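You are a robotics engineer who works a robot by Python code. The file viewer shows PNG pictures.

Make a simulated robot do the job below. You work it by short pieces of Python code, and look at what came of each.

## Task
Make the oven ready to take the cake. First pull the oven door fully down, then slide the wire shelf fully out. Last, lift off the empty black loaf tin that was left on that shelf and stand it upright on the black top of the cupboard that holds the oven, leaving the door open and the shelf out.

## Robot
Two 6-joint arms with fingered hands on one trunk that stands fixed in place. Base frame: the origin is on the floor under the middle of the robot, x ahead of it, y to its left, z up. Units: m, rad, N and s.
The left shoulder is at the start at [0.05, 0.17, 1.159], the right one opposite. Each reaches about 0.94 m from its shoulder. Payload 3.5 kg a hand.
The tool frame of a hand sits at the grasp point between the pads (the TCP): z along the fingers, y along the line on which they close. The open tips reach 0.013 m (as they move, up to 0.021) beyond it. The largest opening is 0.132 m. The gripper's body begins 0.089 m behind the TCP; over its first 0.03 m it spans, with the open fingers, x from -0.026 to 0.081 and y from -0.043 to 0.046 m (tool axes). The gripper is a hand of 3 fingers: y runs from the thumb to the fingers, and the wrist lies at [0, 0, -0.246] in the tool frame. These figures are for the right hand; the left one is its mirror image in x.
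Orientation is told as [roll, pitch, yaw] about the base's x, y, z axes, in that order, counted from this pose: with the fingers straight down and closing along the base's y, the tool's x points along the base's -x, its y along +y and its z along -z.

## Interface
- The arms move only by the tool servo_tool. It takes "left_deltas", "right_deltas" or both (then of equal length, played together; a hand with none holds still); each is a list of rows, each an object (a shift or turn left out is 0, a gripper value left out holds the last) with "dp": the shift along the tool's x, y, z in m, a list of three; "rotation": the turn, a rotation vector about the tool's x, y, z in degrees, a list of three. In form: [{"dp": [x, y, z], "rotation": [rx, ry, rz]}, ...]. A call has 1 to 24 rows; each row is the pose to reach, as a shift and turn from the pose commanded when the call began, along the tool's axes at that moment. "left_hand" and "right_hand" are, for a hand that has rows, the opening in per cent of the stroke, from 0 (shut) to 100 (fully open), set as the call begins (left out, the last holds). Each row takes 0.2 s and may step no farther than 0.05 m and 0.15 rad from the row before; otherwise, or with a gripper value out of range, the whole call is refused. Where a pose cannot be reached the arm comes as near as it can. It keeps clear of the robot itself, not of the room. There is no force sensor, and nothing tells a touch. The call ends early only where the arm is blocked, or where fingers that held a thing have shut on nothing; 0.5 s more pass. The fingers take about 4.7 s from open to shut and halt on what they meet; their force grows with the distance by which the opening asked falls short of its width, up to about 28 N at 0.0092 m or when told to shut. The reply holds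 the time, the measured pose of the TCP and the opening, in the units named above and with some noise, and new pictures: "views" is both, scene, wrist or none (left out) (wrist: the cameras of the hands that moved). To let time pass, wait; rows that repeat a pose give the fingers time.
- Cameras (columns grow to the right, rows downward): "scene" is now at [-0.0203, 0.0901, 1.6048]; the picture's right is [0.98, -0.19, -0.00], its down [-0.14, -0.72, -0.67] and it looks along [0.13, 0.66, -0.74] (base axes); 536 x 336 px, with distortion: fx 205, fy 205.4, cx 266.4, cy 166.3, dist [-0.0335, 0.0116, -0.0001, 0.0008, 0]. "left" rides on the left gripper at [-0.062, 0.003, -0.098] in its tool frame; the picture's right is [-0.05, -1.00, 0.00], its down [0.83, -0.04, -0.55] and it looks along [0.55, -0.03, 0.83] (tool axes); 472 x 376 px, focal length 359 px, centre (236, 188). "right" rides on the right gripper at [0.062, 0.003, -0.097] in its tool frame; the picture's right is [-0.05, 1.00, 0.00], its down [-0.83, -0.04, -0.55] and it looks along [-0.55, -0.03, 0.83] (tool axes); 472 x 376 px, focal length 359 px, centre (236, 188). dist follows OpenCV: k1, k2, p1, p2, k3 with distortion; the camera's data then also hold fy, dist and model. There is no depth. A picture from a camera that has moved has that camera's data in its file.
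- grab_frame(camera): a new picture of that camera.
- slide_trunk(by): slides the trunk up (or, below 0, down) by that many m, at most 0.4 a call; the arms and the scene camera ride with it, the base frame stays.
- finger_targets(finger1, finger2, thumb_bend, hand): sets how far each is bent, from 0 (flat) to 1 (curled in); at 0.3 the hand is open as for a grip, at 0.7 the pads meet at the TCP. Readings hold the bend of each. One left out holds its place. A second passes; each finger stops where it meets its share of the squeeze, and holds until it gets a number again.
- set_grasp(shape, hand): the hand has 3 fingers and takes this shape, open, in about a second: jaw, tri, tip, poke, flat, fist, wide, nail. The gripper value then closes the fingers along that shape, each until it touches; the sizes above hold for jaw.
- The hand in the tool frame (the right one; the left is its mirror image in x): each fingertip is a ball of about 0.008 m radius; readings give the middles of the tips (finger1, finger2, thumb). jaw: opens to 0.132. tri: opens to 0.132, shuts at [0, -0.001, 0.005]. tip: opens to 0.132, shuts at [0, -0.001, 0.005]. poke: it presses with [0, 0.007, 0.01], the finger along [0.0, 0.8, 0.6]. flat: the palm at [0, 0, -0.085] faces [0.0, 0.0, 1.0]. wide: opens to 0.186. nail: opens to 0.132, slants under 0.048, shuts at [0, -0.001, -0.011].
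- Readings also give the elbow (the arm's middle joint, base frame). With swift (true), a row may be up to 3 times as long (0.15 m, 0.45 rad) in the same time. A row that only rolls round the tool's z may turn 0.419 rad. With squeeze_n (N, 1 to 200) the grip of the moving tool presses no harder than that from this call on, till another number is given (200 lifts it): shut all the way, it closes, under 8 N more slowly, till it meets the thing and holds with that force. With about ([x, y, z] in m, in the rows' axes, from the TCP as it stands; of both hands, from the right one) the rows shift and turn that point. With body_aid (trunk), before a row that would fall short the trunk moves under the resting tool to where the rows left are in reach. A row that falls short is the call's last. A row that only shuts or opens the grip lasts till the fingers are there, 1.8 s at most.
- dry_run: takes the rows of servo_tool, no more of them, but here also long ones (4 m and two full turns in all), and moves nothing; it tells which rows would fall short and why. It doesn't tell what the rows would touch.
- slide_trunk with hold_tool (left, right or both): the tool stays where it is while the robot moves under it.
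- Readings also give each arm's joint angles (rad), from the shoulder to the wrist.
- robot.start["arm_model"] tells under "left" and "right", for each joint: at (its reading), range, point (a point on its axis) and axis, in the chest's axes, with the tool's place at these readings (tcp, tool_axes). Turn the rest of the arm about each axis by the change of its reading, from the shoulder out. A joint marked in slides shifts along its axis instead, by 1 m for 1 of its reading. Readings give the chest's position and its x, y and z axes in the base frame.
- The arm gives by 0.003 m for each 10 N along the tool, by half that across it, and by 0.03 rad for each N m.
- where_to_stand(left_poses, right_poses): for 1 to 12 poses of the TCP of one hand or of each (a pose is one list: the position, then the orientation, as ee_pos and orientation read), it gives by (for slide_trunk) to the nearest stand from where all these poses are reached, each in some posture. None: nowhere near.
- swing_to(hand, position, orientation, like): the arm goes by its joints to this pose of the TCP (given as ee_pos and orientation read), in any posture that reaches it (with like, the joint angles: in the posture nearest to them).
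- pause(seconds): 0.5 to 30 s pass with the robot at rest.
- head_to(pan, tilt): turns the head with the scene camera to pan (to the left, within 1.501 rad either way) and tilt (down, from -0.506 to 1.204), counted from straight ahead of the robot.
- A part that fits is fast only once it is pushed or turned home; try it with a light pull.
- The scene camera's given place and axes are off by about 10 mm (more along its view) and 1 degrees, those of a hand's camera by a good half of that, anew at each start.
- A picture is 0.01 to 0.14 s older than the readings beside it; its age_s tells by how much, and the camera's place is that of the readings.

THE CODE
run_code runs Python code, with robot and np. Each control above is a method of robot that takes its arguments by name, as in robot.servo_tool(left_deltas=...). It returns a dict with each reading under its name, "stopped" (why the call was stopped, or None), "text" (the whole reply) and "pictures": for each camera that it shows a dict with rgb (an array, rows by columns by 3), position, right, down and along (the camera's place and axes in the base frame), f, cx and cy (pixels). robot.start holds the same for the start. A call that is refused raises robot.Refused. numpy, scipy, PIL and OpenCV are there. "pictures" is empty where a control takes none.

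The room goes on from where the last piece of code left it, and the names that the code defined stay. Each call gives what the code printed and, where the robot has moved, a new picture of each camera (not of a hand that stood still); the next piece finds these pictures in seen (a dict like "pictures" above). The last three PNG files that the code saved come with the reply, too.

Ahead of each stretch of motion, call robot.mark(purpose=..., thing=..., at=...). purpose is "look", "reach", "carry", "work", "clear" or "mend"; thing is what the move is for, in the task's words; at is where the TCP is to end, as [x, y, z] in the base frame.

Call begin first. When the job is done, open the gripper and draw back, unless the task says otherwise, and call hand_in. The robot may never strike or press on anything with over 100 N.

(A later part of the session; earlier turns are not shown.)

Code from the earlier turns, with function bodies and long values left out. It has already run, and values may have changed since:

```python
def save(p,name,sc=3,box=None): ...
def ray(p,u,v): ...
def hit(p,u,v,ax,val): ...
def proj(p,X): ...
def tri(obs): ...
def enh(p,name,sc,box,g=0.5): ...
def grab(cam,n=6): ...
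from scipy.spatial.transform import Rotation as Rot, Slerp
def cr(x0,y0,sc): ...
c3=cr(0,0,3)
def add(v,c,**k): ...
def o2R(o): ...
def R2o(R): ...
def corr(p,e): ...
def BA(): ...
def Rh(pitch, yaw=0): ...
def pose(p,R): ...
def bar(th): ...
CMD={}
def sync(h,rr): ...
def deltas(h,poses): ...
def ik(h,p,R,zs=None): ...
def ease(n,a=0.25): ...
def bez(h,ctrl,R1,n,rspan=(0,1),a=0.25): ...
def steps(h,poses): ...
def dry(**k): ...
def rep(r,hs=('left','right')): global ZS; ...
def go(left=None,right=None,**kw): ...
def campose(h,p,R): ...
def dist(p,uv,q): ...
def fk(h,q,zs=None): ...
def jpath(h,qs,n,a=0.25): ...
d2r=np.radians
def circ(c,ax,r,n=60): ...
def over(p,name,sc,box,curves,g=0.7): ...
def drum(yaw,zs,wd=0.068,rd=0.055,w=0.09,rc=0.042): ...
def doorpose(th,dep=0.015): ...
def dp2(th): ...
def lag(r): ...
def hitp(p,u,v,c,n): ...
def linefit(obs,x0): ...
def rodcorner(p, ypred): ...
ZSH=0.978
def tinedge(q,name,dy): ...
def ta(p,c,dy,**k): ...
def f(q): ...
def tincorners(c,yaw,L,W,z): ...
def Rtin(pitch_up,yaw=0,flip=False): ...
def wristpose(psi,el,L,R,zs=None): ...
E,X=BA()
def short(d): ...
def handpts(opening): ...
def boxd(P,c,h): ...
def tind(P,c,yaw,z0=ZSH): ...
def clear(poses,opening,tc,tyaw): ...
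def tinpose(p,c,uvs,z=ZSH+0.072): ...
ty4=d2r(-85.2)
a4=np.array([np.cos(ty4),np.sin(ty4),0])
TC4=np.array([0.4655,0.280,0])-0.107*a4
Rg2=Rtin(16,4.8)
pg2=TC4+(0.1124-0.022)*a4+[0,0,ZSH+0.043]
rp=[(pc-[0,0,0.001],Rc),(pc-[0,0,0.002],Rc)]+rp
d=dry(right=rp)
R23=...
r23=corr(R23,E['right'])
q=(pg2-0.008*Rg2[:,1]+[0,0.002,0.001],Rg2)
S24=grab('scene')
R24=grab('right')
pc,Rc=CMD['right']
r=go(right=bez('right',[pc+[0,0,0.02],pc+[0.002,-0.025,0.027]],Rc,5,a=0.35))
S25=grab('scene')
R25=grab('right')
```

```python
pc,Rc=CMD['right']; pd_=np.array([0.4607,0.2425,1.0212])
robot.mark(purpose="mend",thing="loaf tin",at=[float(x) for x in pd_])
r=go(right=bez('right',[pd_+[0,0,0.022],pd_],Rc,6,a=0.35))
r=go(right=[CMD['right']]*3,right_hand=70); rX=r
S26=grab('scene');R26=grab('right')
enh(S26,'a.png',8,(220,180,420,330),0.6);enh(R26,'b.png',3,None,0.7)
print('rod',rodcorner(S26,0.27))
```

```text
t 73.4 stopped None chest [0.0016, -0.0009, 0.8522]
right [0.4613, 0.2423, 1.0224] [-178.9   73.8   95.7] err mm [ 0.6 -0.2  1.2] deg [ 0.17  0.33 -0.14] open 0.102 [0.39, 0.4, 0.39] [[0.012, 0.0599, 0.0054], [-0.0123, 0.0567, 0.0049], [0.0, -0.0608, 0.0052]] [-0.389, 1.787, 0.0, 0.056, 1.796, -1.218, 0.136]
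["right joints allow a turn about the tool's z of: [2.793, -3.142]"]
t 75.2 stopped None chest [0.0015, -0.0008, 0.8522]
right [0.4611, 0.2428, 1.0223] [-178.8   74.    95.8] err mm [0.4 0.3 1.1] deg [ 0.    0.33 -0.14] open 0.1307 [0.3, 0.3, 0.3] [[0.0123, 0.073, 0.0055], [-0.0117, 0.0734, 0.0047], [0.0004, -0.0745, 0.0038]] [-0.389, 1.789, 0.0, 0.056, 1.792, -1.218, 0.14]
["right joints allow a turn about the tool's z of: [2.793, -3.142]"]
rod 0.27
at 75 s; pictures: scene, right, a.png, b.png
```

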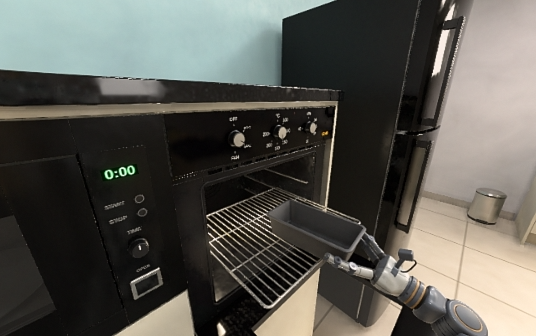

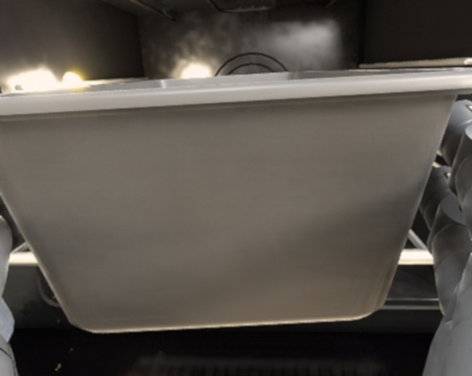

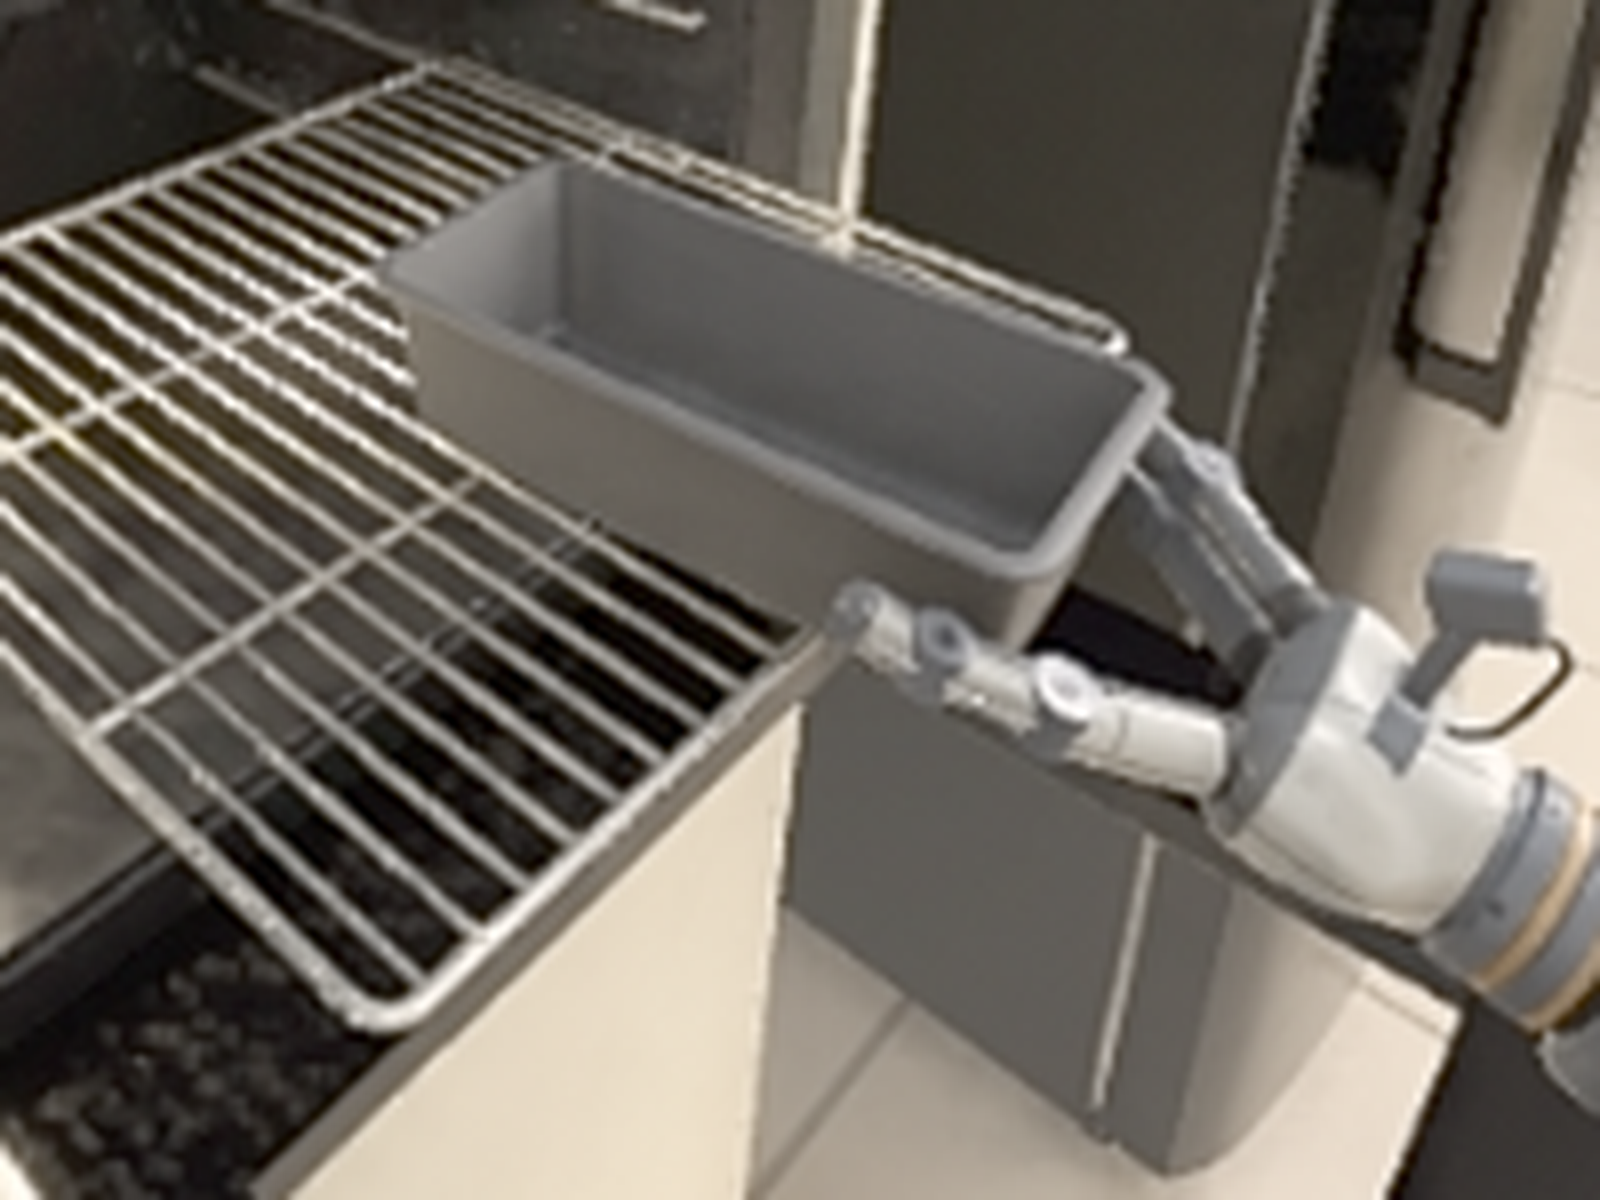

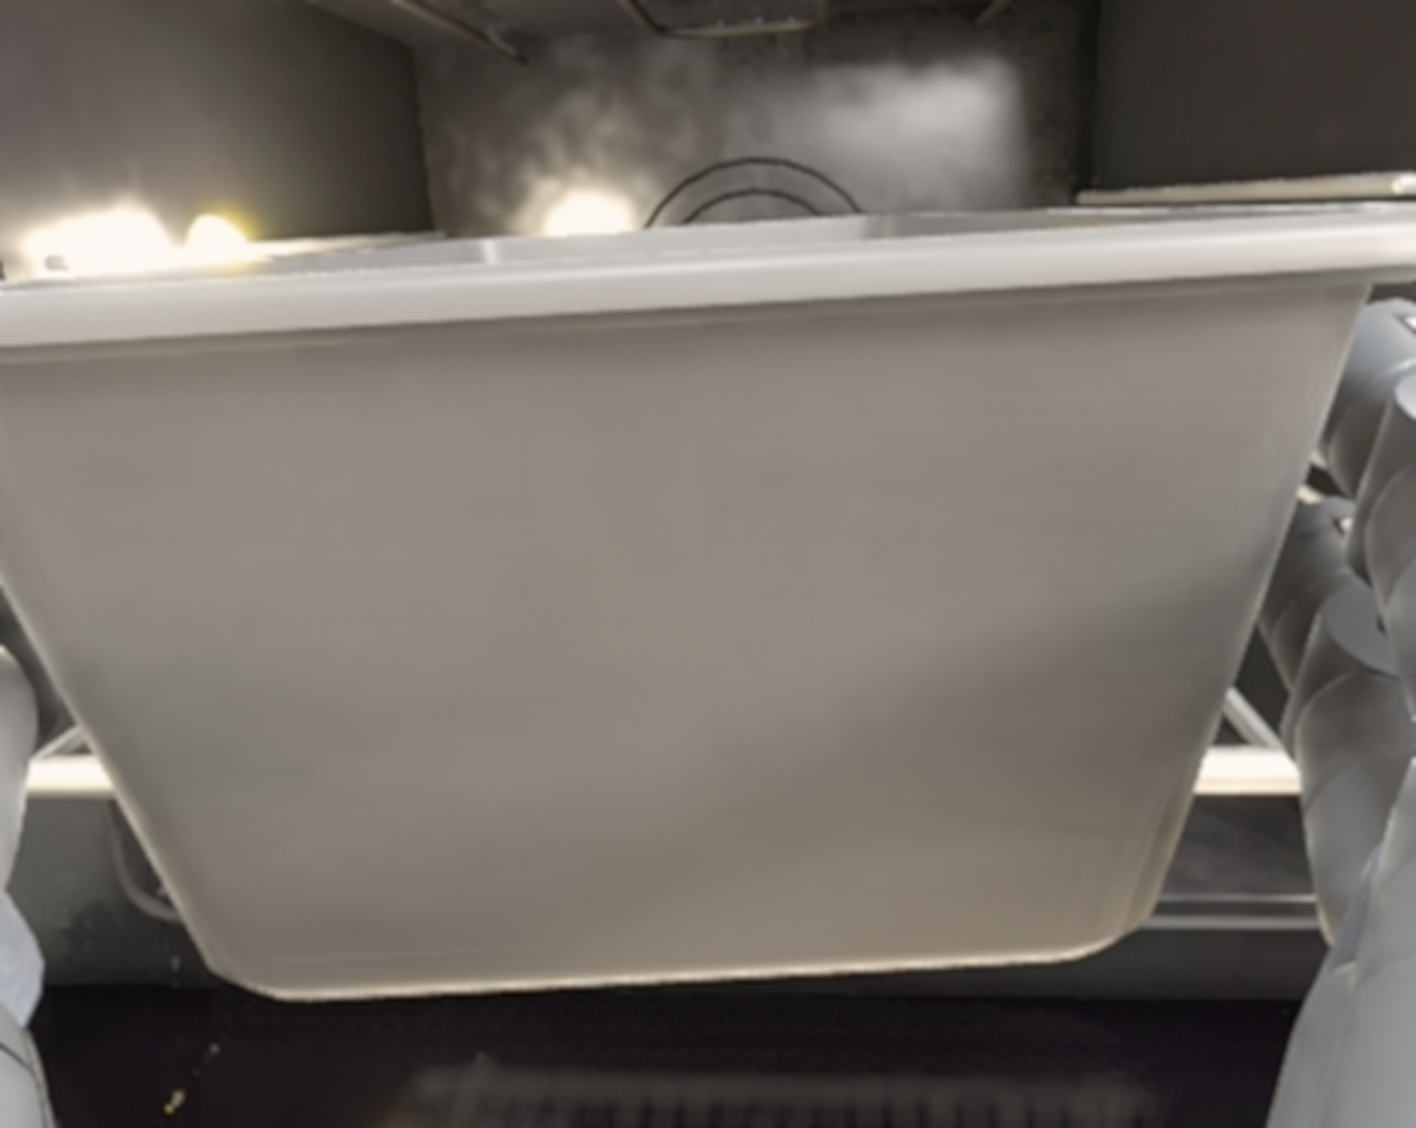

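```python
def Rcl(pitch,yaw=0): return Rtin(pitch,yaw)@Rot.from_euler('z',90,degrees=True).as_matrix()
base_end=np.array([0.462,0.226,0]); TC5=base_end-0.107*a4
pg3=base_end-0.005*a4+[0,0,ZSH+0.0345]
pb=pg3+0.048*a4
rp=bez('right',[pb],Rtin(11,4.8),4,a=0.35)
rp+=[(pb,Rtin(11,4.8)@Rot.from_euler('z',t,degrees=True).as_matrix()) for t in(9,26,45,64,81,90)]
rp+=[(pb+(pg3-pb)*s,Rcl(11,4.8)) for s in ease(4,0.35)]
cl=clear(rp,0.116,TC5,ty4);print(cl); d=dry(right=rp)
if 'every row' in d['text'] and cl[:,3].min()>0.002:
    robot.mark(purpose="reach",thing="loaf tin",at=[float(x) for x in pg3])
    r=go(right=rp,right_hand=63); rY=r
    S27=grab('scene');R27=grab('right')
    enh(S27,'a.png',8,(220,180,420,330),0.6)
    over(corr(R27,E['right']),'b.png',3,None,[tincorners(TC5,ty4,0.25,0.129,ZSH+0.073),tincorners(TC5,ty4,0.214,0.093,ZSH)],0.7)
```

```text
[[ 0.4614  0.2343  1.02    0.0047  0.0292  0.474  21.273  12.411  71.103 ]
 [ 0.4632  0.2128  1.0168  0.0094  0.0424  0.469  18.441  13.096  73.964 ]
 [ 0.4649  0.1913  1.0137  0.02    0.0604  0.465  15.57   13.768  76.942 ]
 [ 0.4656  0.1832  1.0125  0.026   0.0678  0.464  14.477  14.017  78.094 ]
 [ 0.4656  0.1832  1.0125  0.0267  0.0637  0.464  14.477  14.017  78.094 ]
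 [ 0.4656  0.1832  1.0125  0.0195  0.0599  0.464  14.477  14.017  78.094 ]
 [ 0.4656  0.1832  1.0125  0.0224  0.0594  0.464  14.477  14.017  78.094 ]
 [ 0.4656  0.1832  1.0125  0.025   0.0593  0.464  14.477  14.017  78.094 ]
 [ 0.4656  0.1832  1.0125  0.0293  0.0611  0.464  14.477  14.017  78.094 ]
 [ 0.4656  0.1832  1.0125  0.0309  0.0622  0.464  14.477  14.017  78.094 ]
 [ 0.465   0.1897  1.0125  0.0269  0.056   0.465  15.304  13.982  77.306 ]
 [ 0.4636  0.2071  1.0125  0.0214  0.0402  0.468  17.461  13.879  75.247 ]
 [ 0.4621  0.2244  1.0125  0.0176  0.026   0.472  19.582  13.759  73.223 ]
 [ 0.4616  0.231   1.0125  0.0162  0.0214  0.474  20.373  13.709  72.468 ]]
right steps (np.float64(0.0218), 0.3316) ik [ 0.474 20.373 13.709 72.468]
every row is in reach
right fingertips at the last pose, as now bent (base frame): [[0.472, 0.25, 0.942], [0.448, 0.248, 0.942], [0.463, 0.22, 1.087]]
t 78.3 stopped None chest [0.0015, -0.0008, 0.8522]
right [0.4626, 0.2314, 1.013] [-101.1   -0.1 -175.3] err mm [1.  0.4 0.5] deg [ 0.12  0.07 -0.13] open 0.117 [0.35, 0.34, 0.35] [[0.012, 0.0666, 0.0054], [-0.0118, 0.067, 0.0045], [-0.0002, -0.0684, 0.0047]] [-0.356, 1.813, 0.0, 0.052, 1.7, -1.26, 1.766]
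["right joints allow a turn about the tool's z of: [1.222, -4.712]"]
at 78 s; pictures: scene, right, a.png, b.png
```

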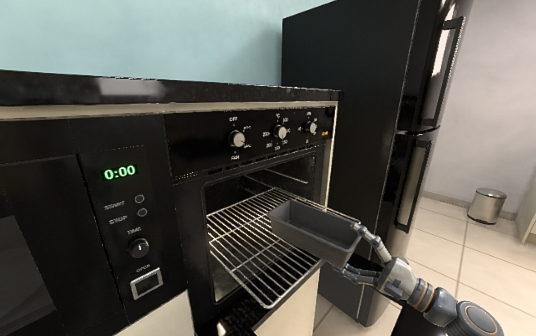

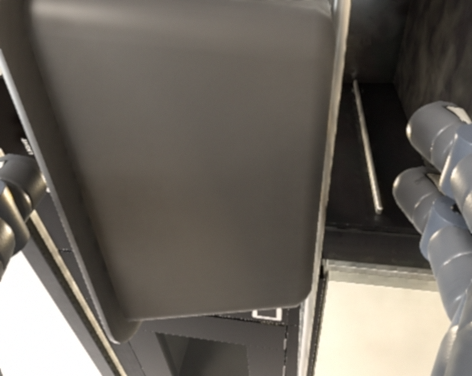

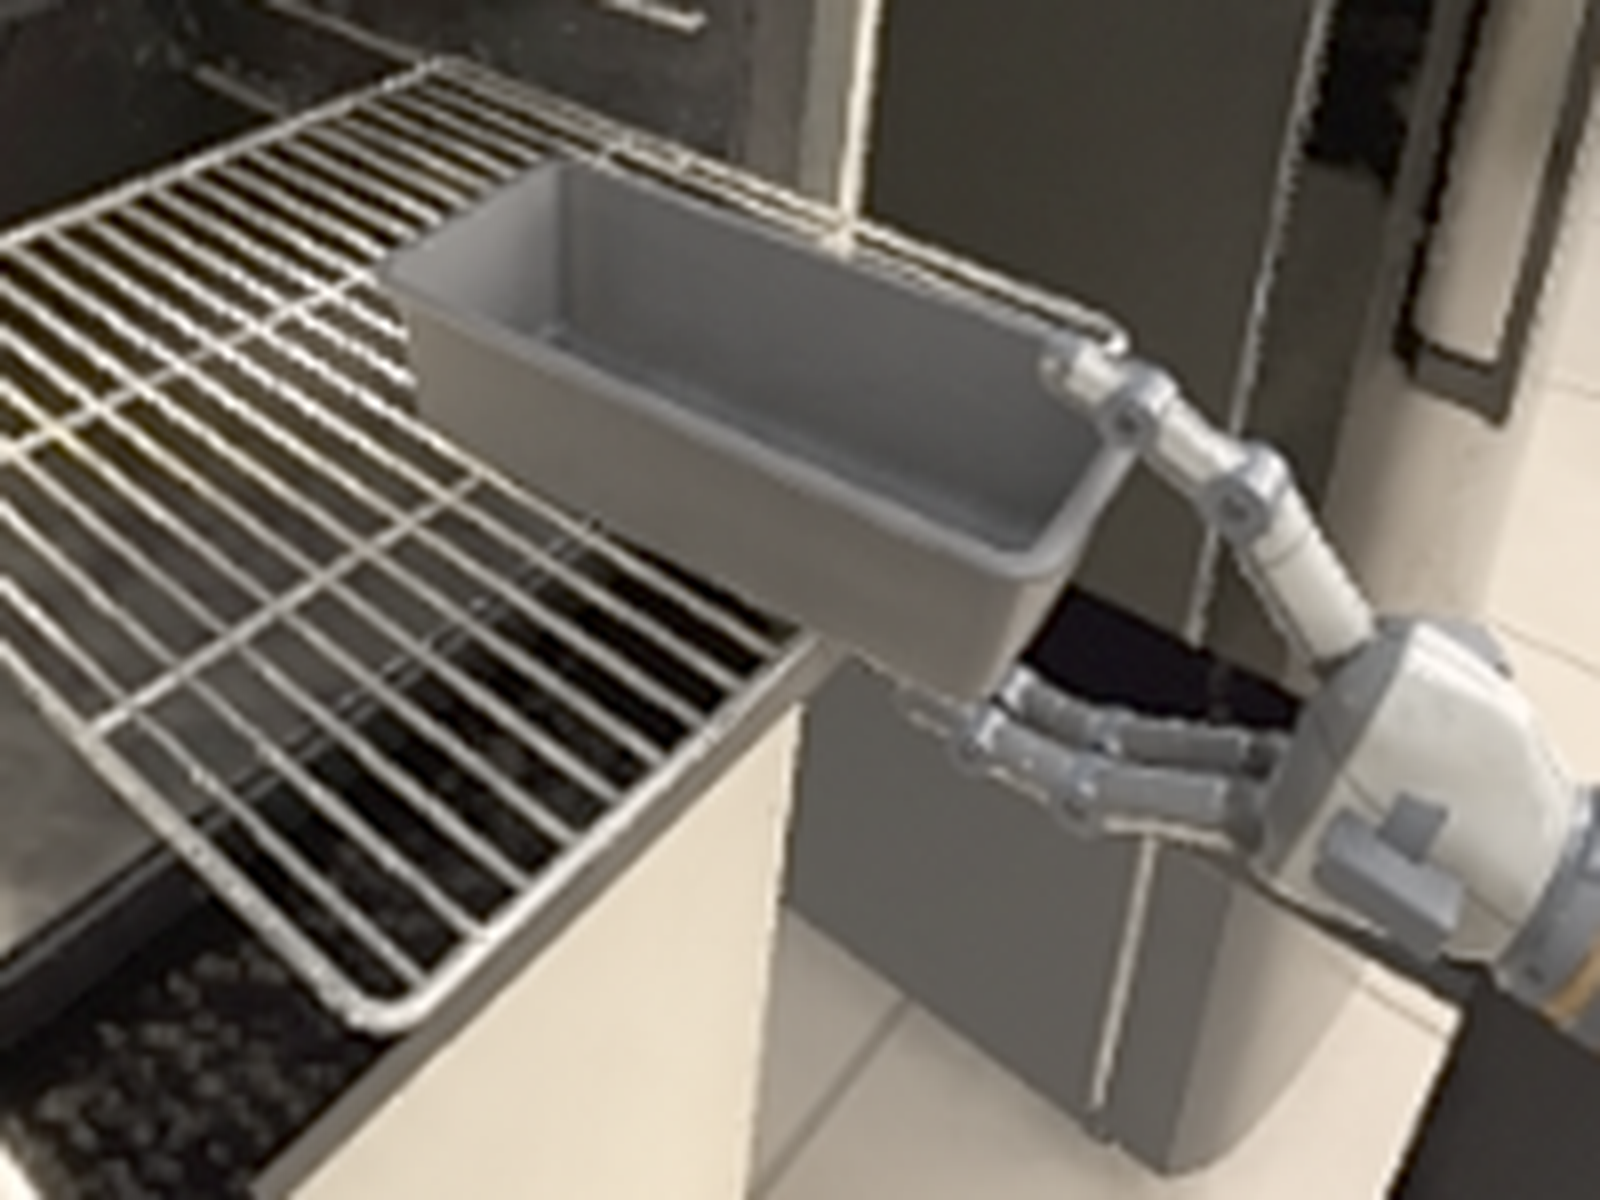

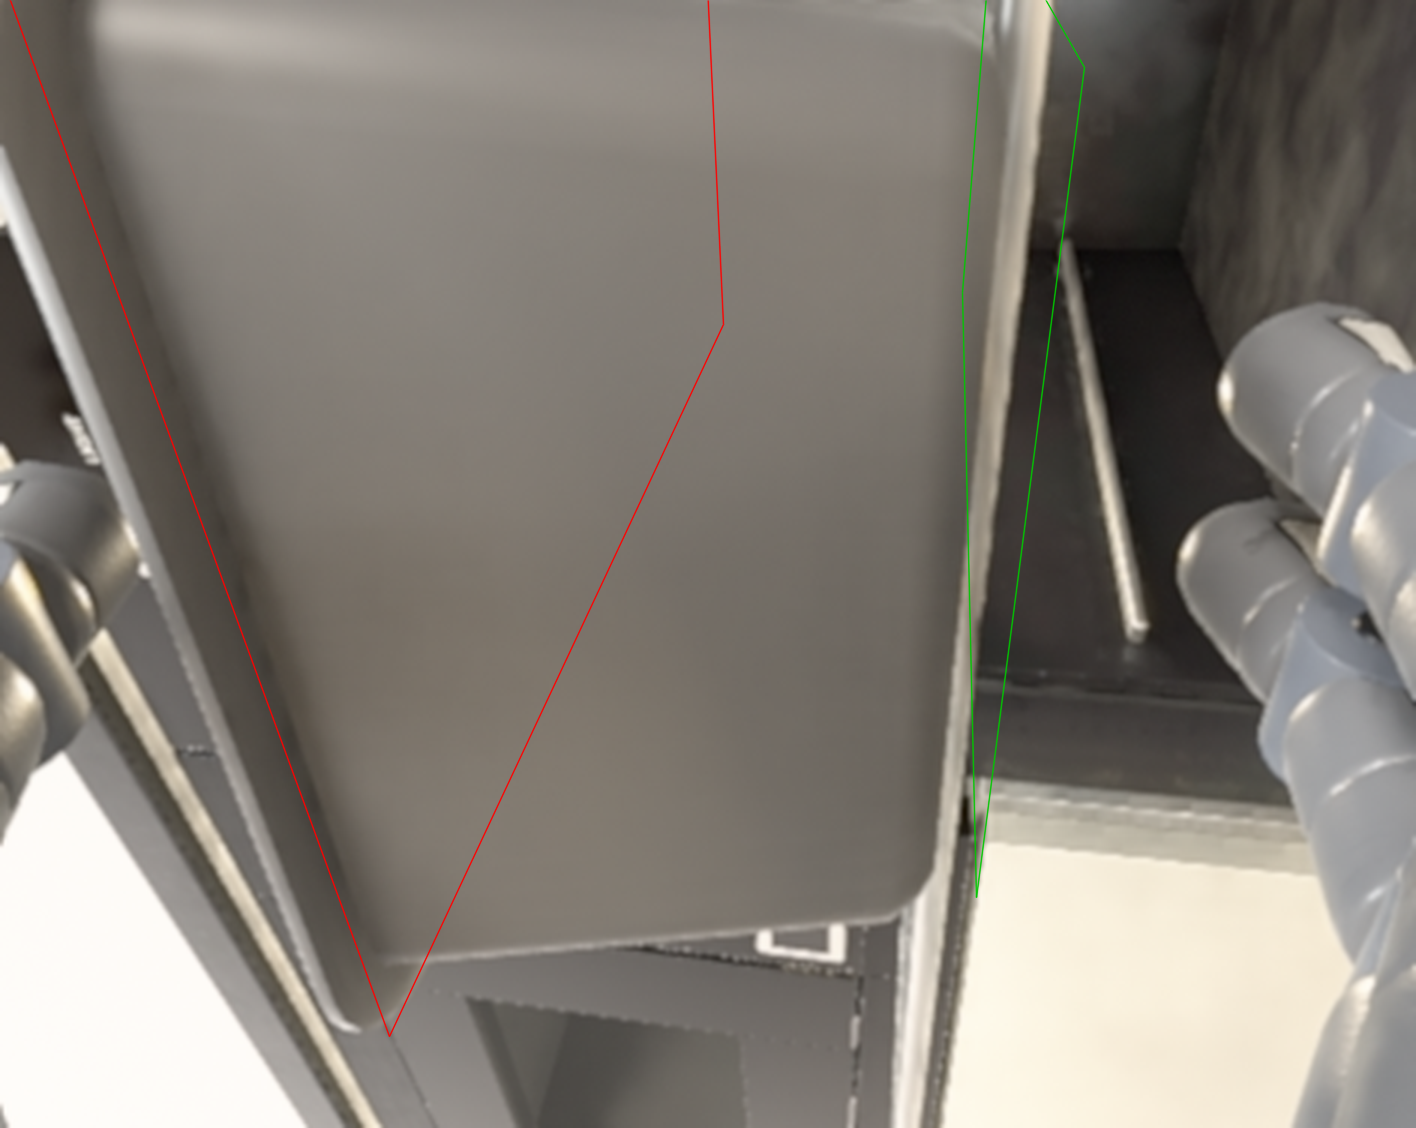

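```python
tp=np.array(rY['right_ee_pos'])+np.array(rY['right_fingertips'])@o2R(rY['right_orientation']).T
b4=np.array([-a4[1],a4[0],0]); c27=cr(220,180,8)
def lf(obs):
    A=[];b=[]
    for p,uv in obs:
        o,d=ray(p,*uv); n=np.cross(d,b4); n/=np.linalg.norm(n); A.append(n[1:]); b.append(n@o-n[0]*0.462)
    x=np.linalg.lstsq(np.array(A),b,rcond=None)[0]; return x,((np.array(A)@x-b)*1000).round(1)
for ex in(0.0,0.0015,0.003):
    e=np.r_[E['right'][:3],ex,0,0]; r26=corr(R26,e); r27=corr(R27,e); s27=corr(S27,E['scene'])
    print(ex,((proj(r27,tp)+.5)*3).round().tolist())
    print(' rim mid',lf([(r26,c3(700,288)),(r27,c3(122,510)),(s27,c27(1100,500))]),'base',lf([(r26,c3(700,982)),(r27,c3(975,500))]),'rod',hit(r27,*c3(1012,250),1,0.2725))
```

```text
0.0 [[1339.0, 371.0], [1290.0, 565.0], [98.0, 536.0]]
 rim mid (array([0.2004, 1.0535]), array([-1. ,  1. ,  0.8])) base (array([0.2187, 0.9861]), array([-0., -0.])) rod [0.4768 0.2725 0.9812]
0.0015 [[1325.0, 371.0], [1277.0, 565.0], [85.0, 536.0]]
 rim mid (array([0.2009, 1.0529]), array([-0.5,  0.6,  0.4])) base (array([0.2206, 0.9846]), array([ 0., -0.])) rod [0.4768 0.2725 0.9798]
0.003 [[1310.0, 371.0], [1264.0, 565.0], [71.0, 536.0]]
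 rim mid (array([0.2015, 1.0524]), array([-0.1,  0.1,  0.1])) base (array([0.2224, 0.983 ]), array([ 0., -0.])) rod [0.4768 0.2725 0.9783]
at 78 s; pictures: none, as the robot has not moved
```

```python
q=(pg3+[0,-0.002,0.002],Rcl(11,4.8))
r=go(right=[q]*9,right_hand=0,squeeze_n=22); rZ=r
S28=grab('scene');R28=grab('right')
enh(S28,'a.png',8,(220,180,420,330),0.6);enh(R28,'b.png',2,None,0.7)
```

```text
t 80.6 stopped None chest [0.0016, -0.0008, 0.8522]
right [0.4593, 0.2284, 1.0149] [-101.1   -0.1 -175.4] err mm [-2.3 -0.6  0.4] deg [ 0.12  0.07 -0.24] open 0.0722 [0.5, 0.5, 0.47] [[0.0121, 0.0421, 0.0048], [-0.0116, 0.0411, 0.0047], [0.0, -0.0472, 0.0033]] [-0.353, 1.819, 0.0, 0.052, 1.698, -1.262, 1.772]
["right joints allow a turn about the tool's z of: [1.222, -4.712]"]
at 81 s; pictures: scene, right, a.png, b.png
```

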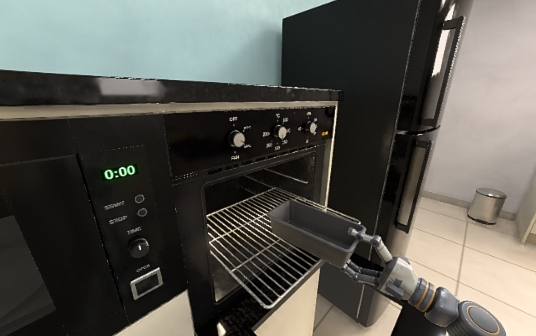

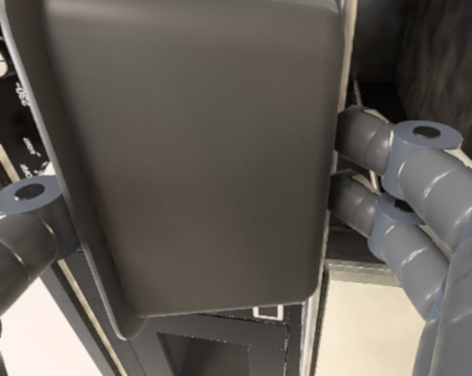

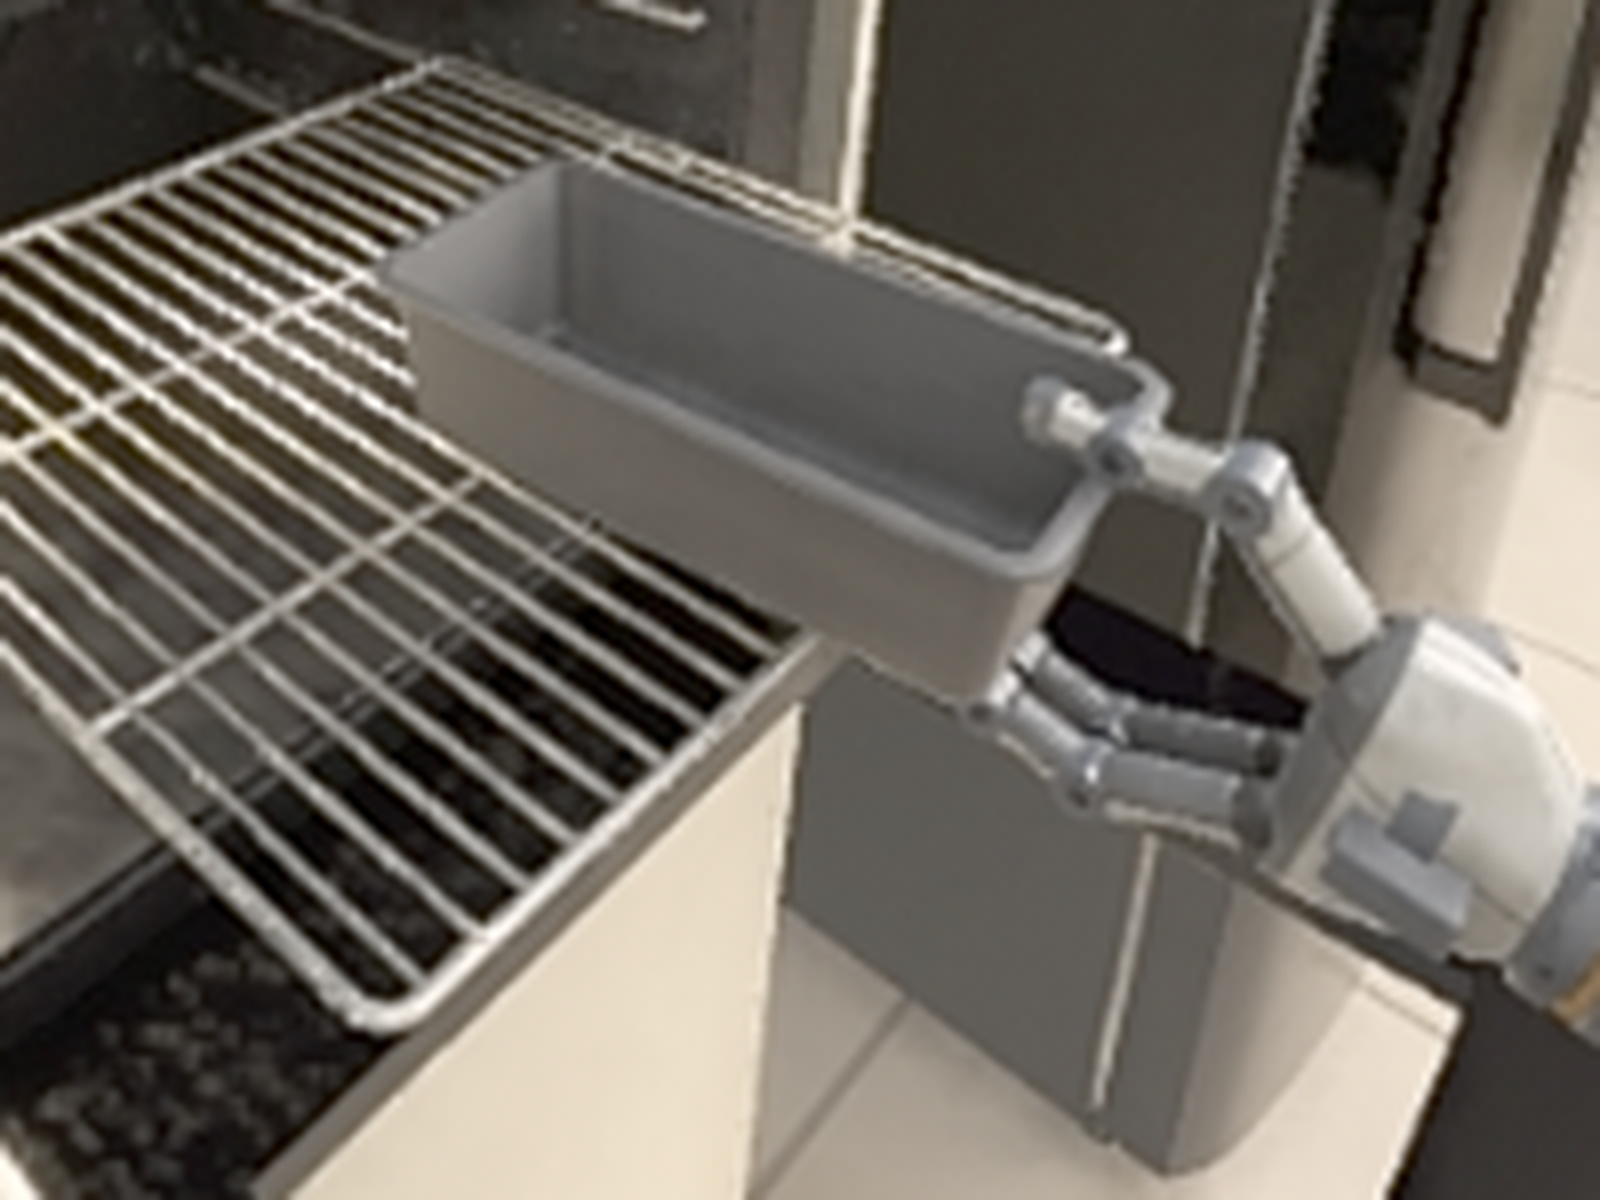

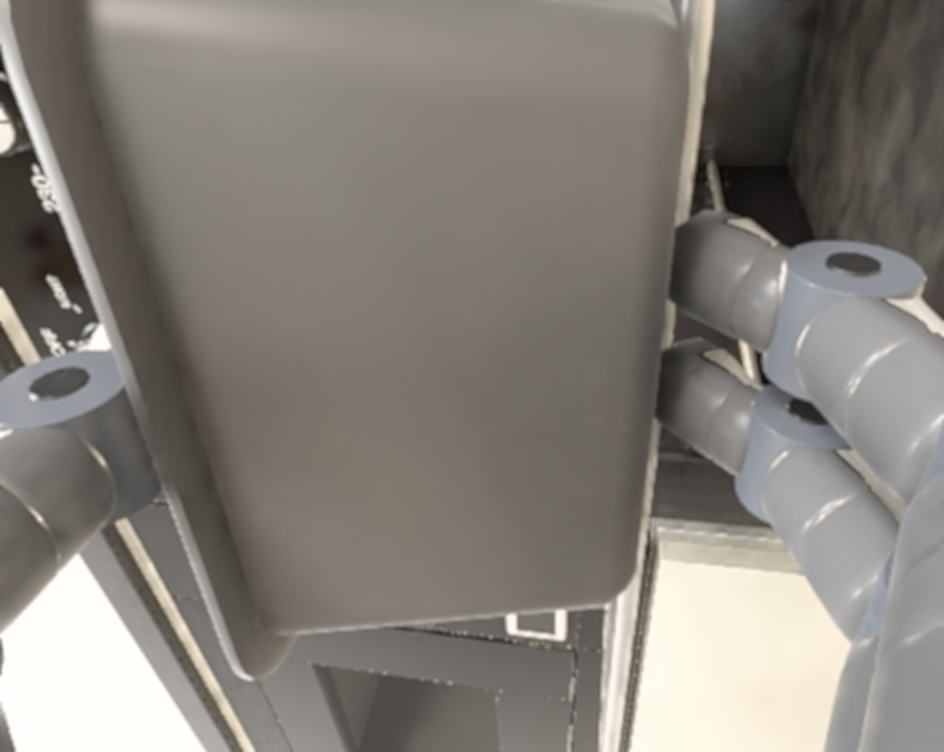

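```python
robot.mark(purpose="carry",thing="loaf tin",at=[0.385,0.405,1.432])
GP=CMD['right']
pc,Rc=CMD['right']
r=go(right=bez('right',[pc+[0,0,0.02],pc+[0.001,-0.012,0.03]],Rc,5,a=0.35)); r1=r
S29=grab('scene');R29=grab('right')
enh(S29,'a.png',8,(220,180,420,330),0.6);enh(R29,'b.png',2,None,0.7)
```

```text
t 82.1 stopped None chest [0.0017, -0.0007, 0.8522]
right [0.4621, 0.2151, 1.045] [-100.8   -0.3 -174.9] err mm [-0.5 -1.9  0.5] deg [-0.25  0.32  0.33] open 0.0635 [0.5, 0.5, 0.5] [[0.0123, 0.0409, 0.0051], [-0.0116, 0.0411, 0.0047], [-0.0001, -0.0403, 0.0027]] [-0.323, 1.883, 0.0, 0.061, 1.682, -1.29, 1.85]
["right joints allow a turn about the tool's z of: [1.047, -4.712]"]
at 82 s; pictures: scene, right, a.png, b.png
```

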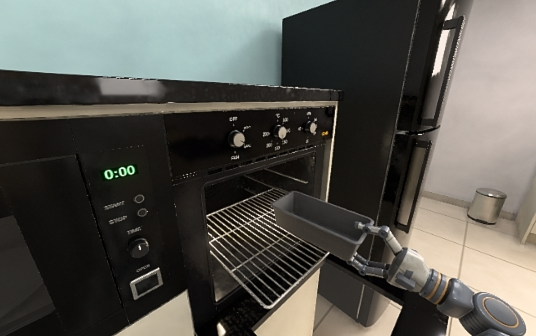

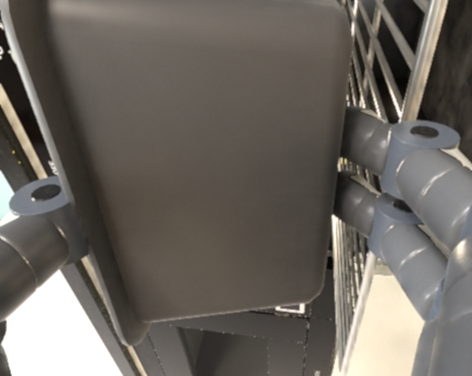

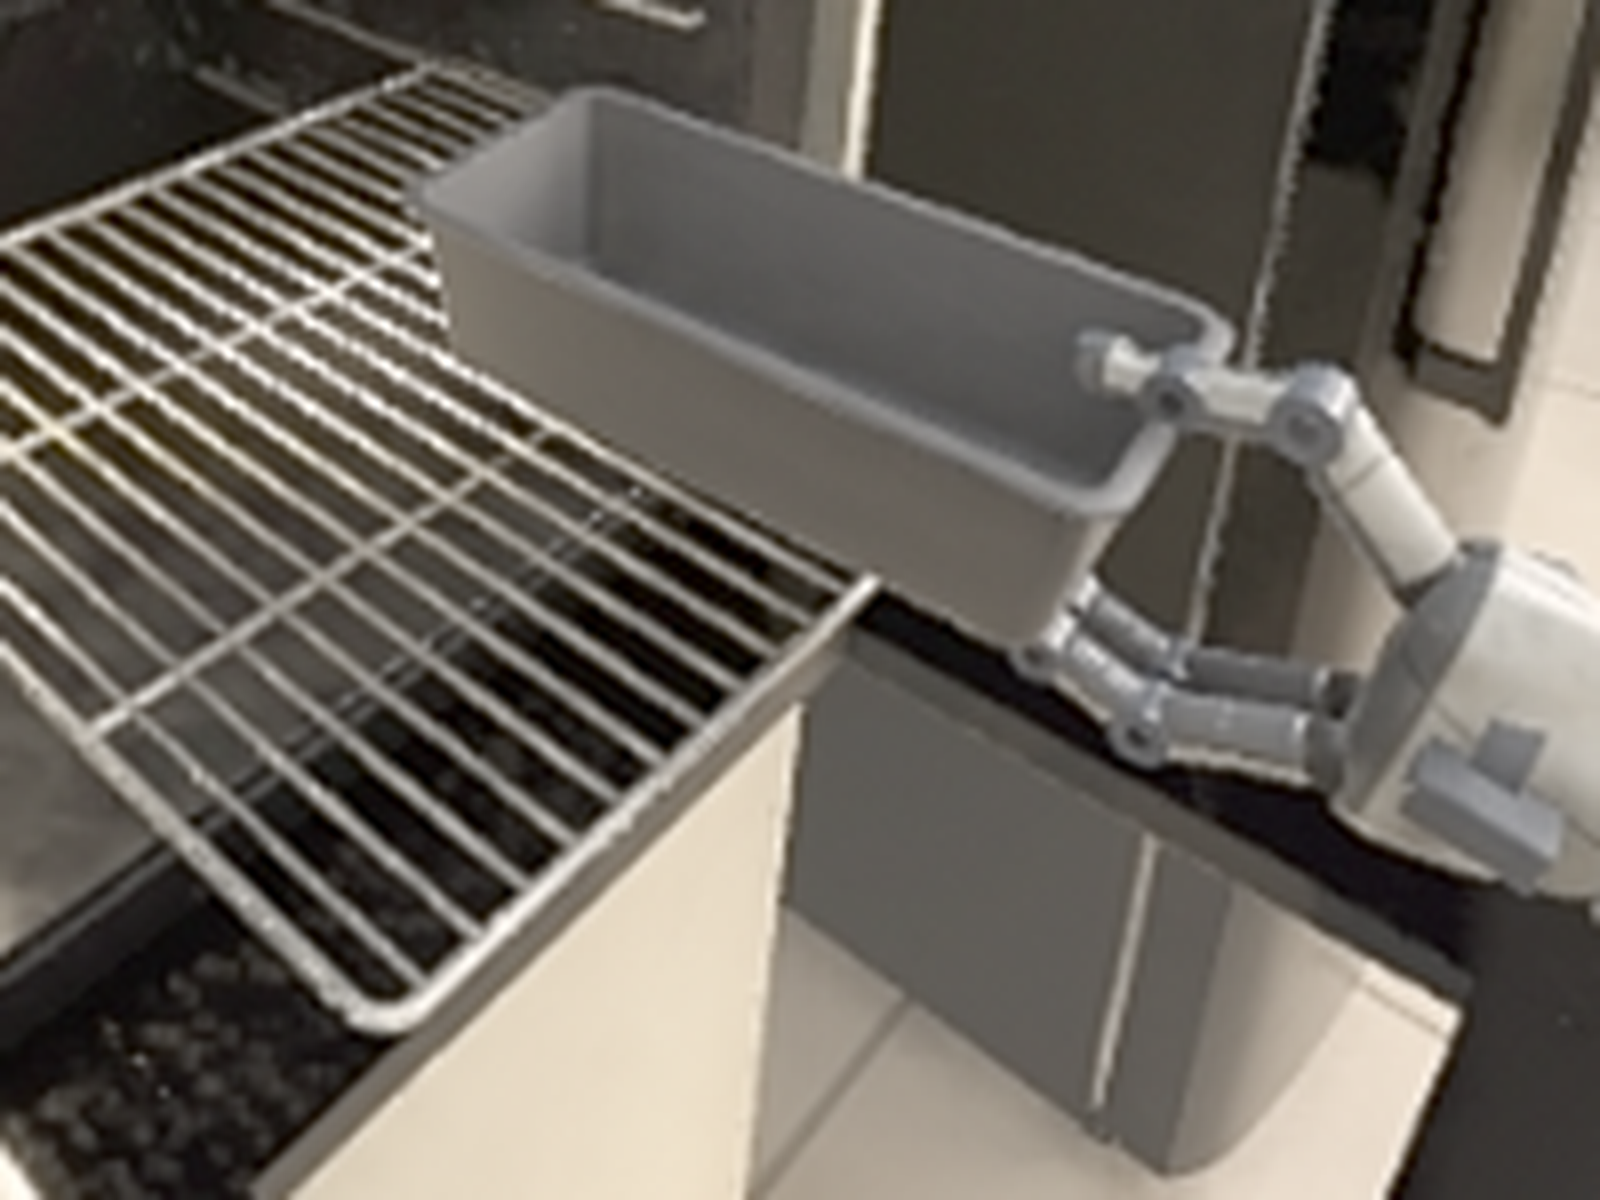

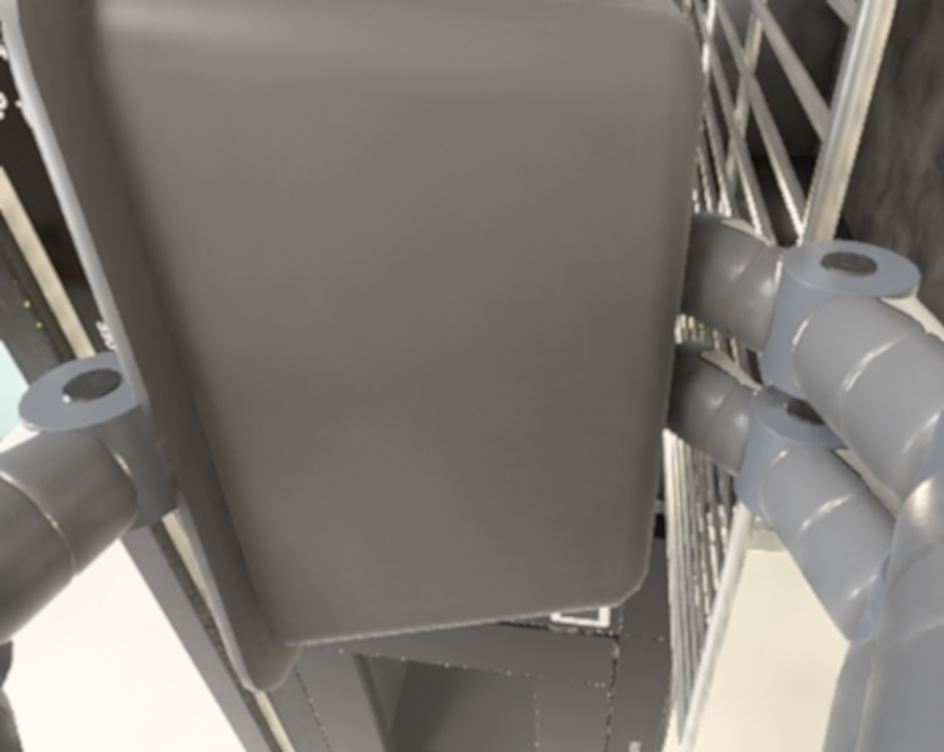

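```python
# tin points in the tool frame
Tw=np.vstack([tincorners(TC5-[0,0.005,0],ty4,0.25,0.129,1.0535)[:4],tincorners(TC5-[0,0.005,0],ty4,0.214,0.093,0.980)[:4]])
TT=(Tw-GP[0])@GP[1]
pU,RU=wristpose(12,46.5,0.69,Rcl(16,0))
pc=CMD['right'][0]
rp=bez('right',[pc+[0.004,-0.06,0.02],[0.475,0.15,1.12],[pU[0],0.16,1.3],pU],RU,17,a=0.3)
ql=np.array(r1['left_joint angles']); qP2=ql.copy(); qP2[0]=d2r(-96.5); qP2[1]=d2r(137); qP2[3]=0.19
sync('left',r1)
lp=jpath('left',[ql,qP2],12); lp+=[lp[-1]]*5
print(np.array([np.r_[p,(p+TT@R.T)[:,1].max(),(p+TT@R.T)[:,2].max(),(p+TT@R.T)[:,2].min(),ik('right',p,R)] for p,R in rp]))
d=dry(right=rp,left=lp)
ok=all((p+TT@R.T)[:,1].max()<0.41 or (p+TT@R.T)[:,2].max()<1.15 for p,R in rp)
if 'every row' in d['text'] and ok:
    r=go(right=rp,left=lp); r2=r
    S30=grab('scene');R30=grab('right')
    enh(S30,'a.png',3,None,0.6);enh(R30,'b.png',2,None,0.7)
```

```text
[[ 0.4628  0.2138  1.0456  0.4424  1.0848  1.0111  0.479  18.308  17.677
  73.906 ]
 [ 0.4636  0.2047  1.0496  0.4331  1.0893  1.0151  0.477  17.21   18.167
  74.74  ]
 [ 0.4653  0.1911  1.059   0.4191  1.0994  1.0244  0.477  15.536  19.248
  75.934 ]
 [ 0.4686  0.1772  1.0772  0.4048  1.1188  1.0426  0.482  13.77   21.215
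  76.975 ]
 [ 0.4737  0.1671  1.1049  0.3942  1.148   1.0702  0.493  12.447  23.995
  77.36  ]
 [ 0.4796  0.1616  1.1378  0.3879  1.1825  1.103   0.509  11.682  27.055
  77.11  ]
 [ 0.4855  0.1591  1.1711  0.3848  1.2174  1.1363  0.527  11.308  29.928
  76.526 ]
 [ 0.4912  0.1583  1.2045  0.3832  1.2525  1.1697  0.547  11.149  32.606
  75.784 ]
 [ 0.4965  0.1584  1.238   0.3826  1.2876  1.2031  0.568  11.119  35.105
  74.965 ]
 [ 0.5015  0.1591  1.2715  0.3825  1.3228  1.2366  0.589  11.174  37.444
  74.111 ]
 [ 0.5059  0.1602  1.3051  0.3829  1.358   1.2702  0.611  11.289  39.644
  73.243 ]
 [ 0.5097  0.1616  1.3388  0.3834  1.3932  1.3038  0.634  11.45   41.724
  72.376 ]
 [ 0.5124  0.1629  1.3685  0.384   1.4244  1.3335  0.654  11.623  43.483
  71.614 ]
 [ 0.5138  0.1639  1.3917  0.3844  1.4487  1.3567  0.67   11.777  44.815
  71.026 ]
 [ 0.5144  0.1646  1.4083  0.3847  1.466   1.3732  0.681  11.897  45.753
  70.608 ]
 [ 0.5146  0.1651  1.4182  0.3849  1.4764  1.3832  0.688  11.974  46.314
  70.357 ]
 [ 0.5146  0.1652  1.4215  0.385   1.4799  1.3865  0.69   12.     46.5
  70.275 ]]
right steps (np.float64(0.0339), 0.0102) ik [ 0.69  12.    46.5   70.275]
left steps (np.float64(0.015), 0.0268) ik [  0.609 -96.557  46.89  112.196]
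every row is in reach
left fingertips at the last pose, as now bent (base frame): [[0.065, -0.364, 1.075], [0.067, -0.343, 1.065], [-0.082, -0.337, 1.07]]
right fingertips at the last pose, as now bent (base frame): [[0.528, 0.181, 1.384], [0.504, 0.181, 1.384], [0.516, 0.157, 1.461]]
t 86.0 stopped None chest [0.0017, -0.0007, 0.8522]
left [-0.0076, -0.3433, 1.0735] [  0.5 -24.7 -96.3] err mm [ 0.1  2.4 -0.7] deg [-0.03 -0.32 -0.02] open 0.1322 [0.3, 0.3, 0.3] [[-0.0116, 0.0734, 0.006], [0.0117, 0.0735, 0.0056], [-0.0002, -0.0752, 0.004]] [-1.689, 2.395, 0.0, 0.188, -0.012, -1.962, 1.574]
right [0.5161, 0.1647, 1.423] [-106.    -0.4  180. ] err mm [ 1.5 -0.5  1.5] deg [-0.    0.4  -0.03] open 0.0632 [0.5, 0.5, 0.5] [[0.0123, 0.0409, 0.0051], [-0.0116, 0.0411, 0.0047], [-0.0005, -0.0395, 0.0033]] [-0.208, 2.384, 0.0, 0.272, 1.616, -1.225, 2.354]
["left joints allow a turn about the tool's z of: [4.538, -1.396]", "right joints allow a turn about the tool's z of: [0.524, -5.236]"]
at 86 s; pictures: scene, right, left, a.png, b.png
```

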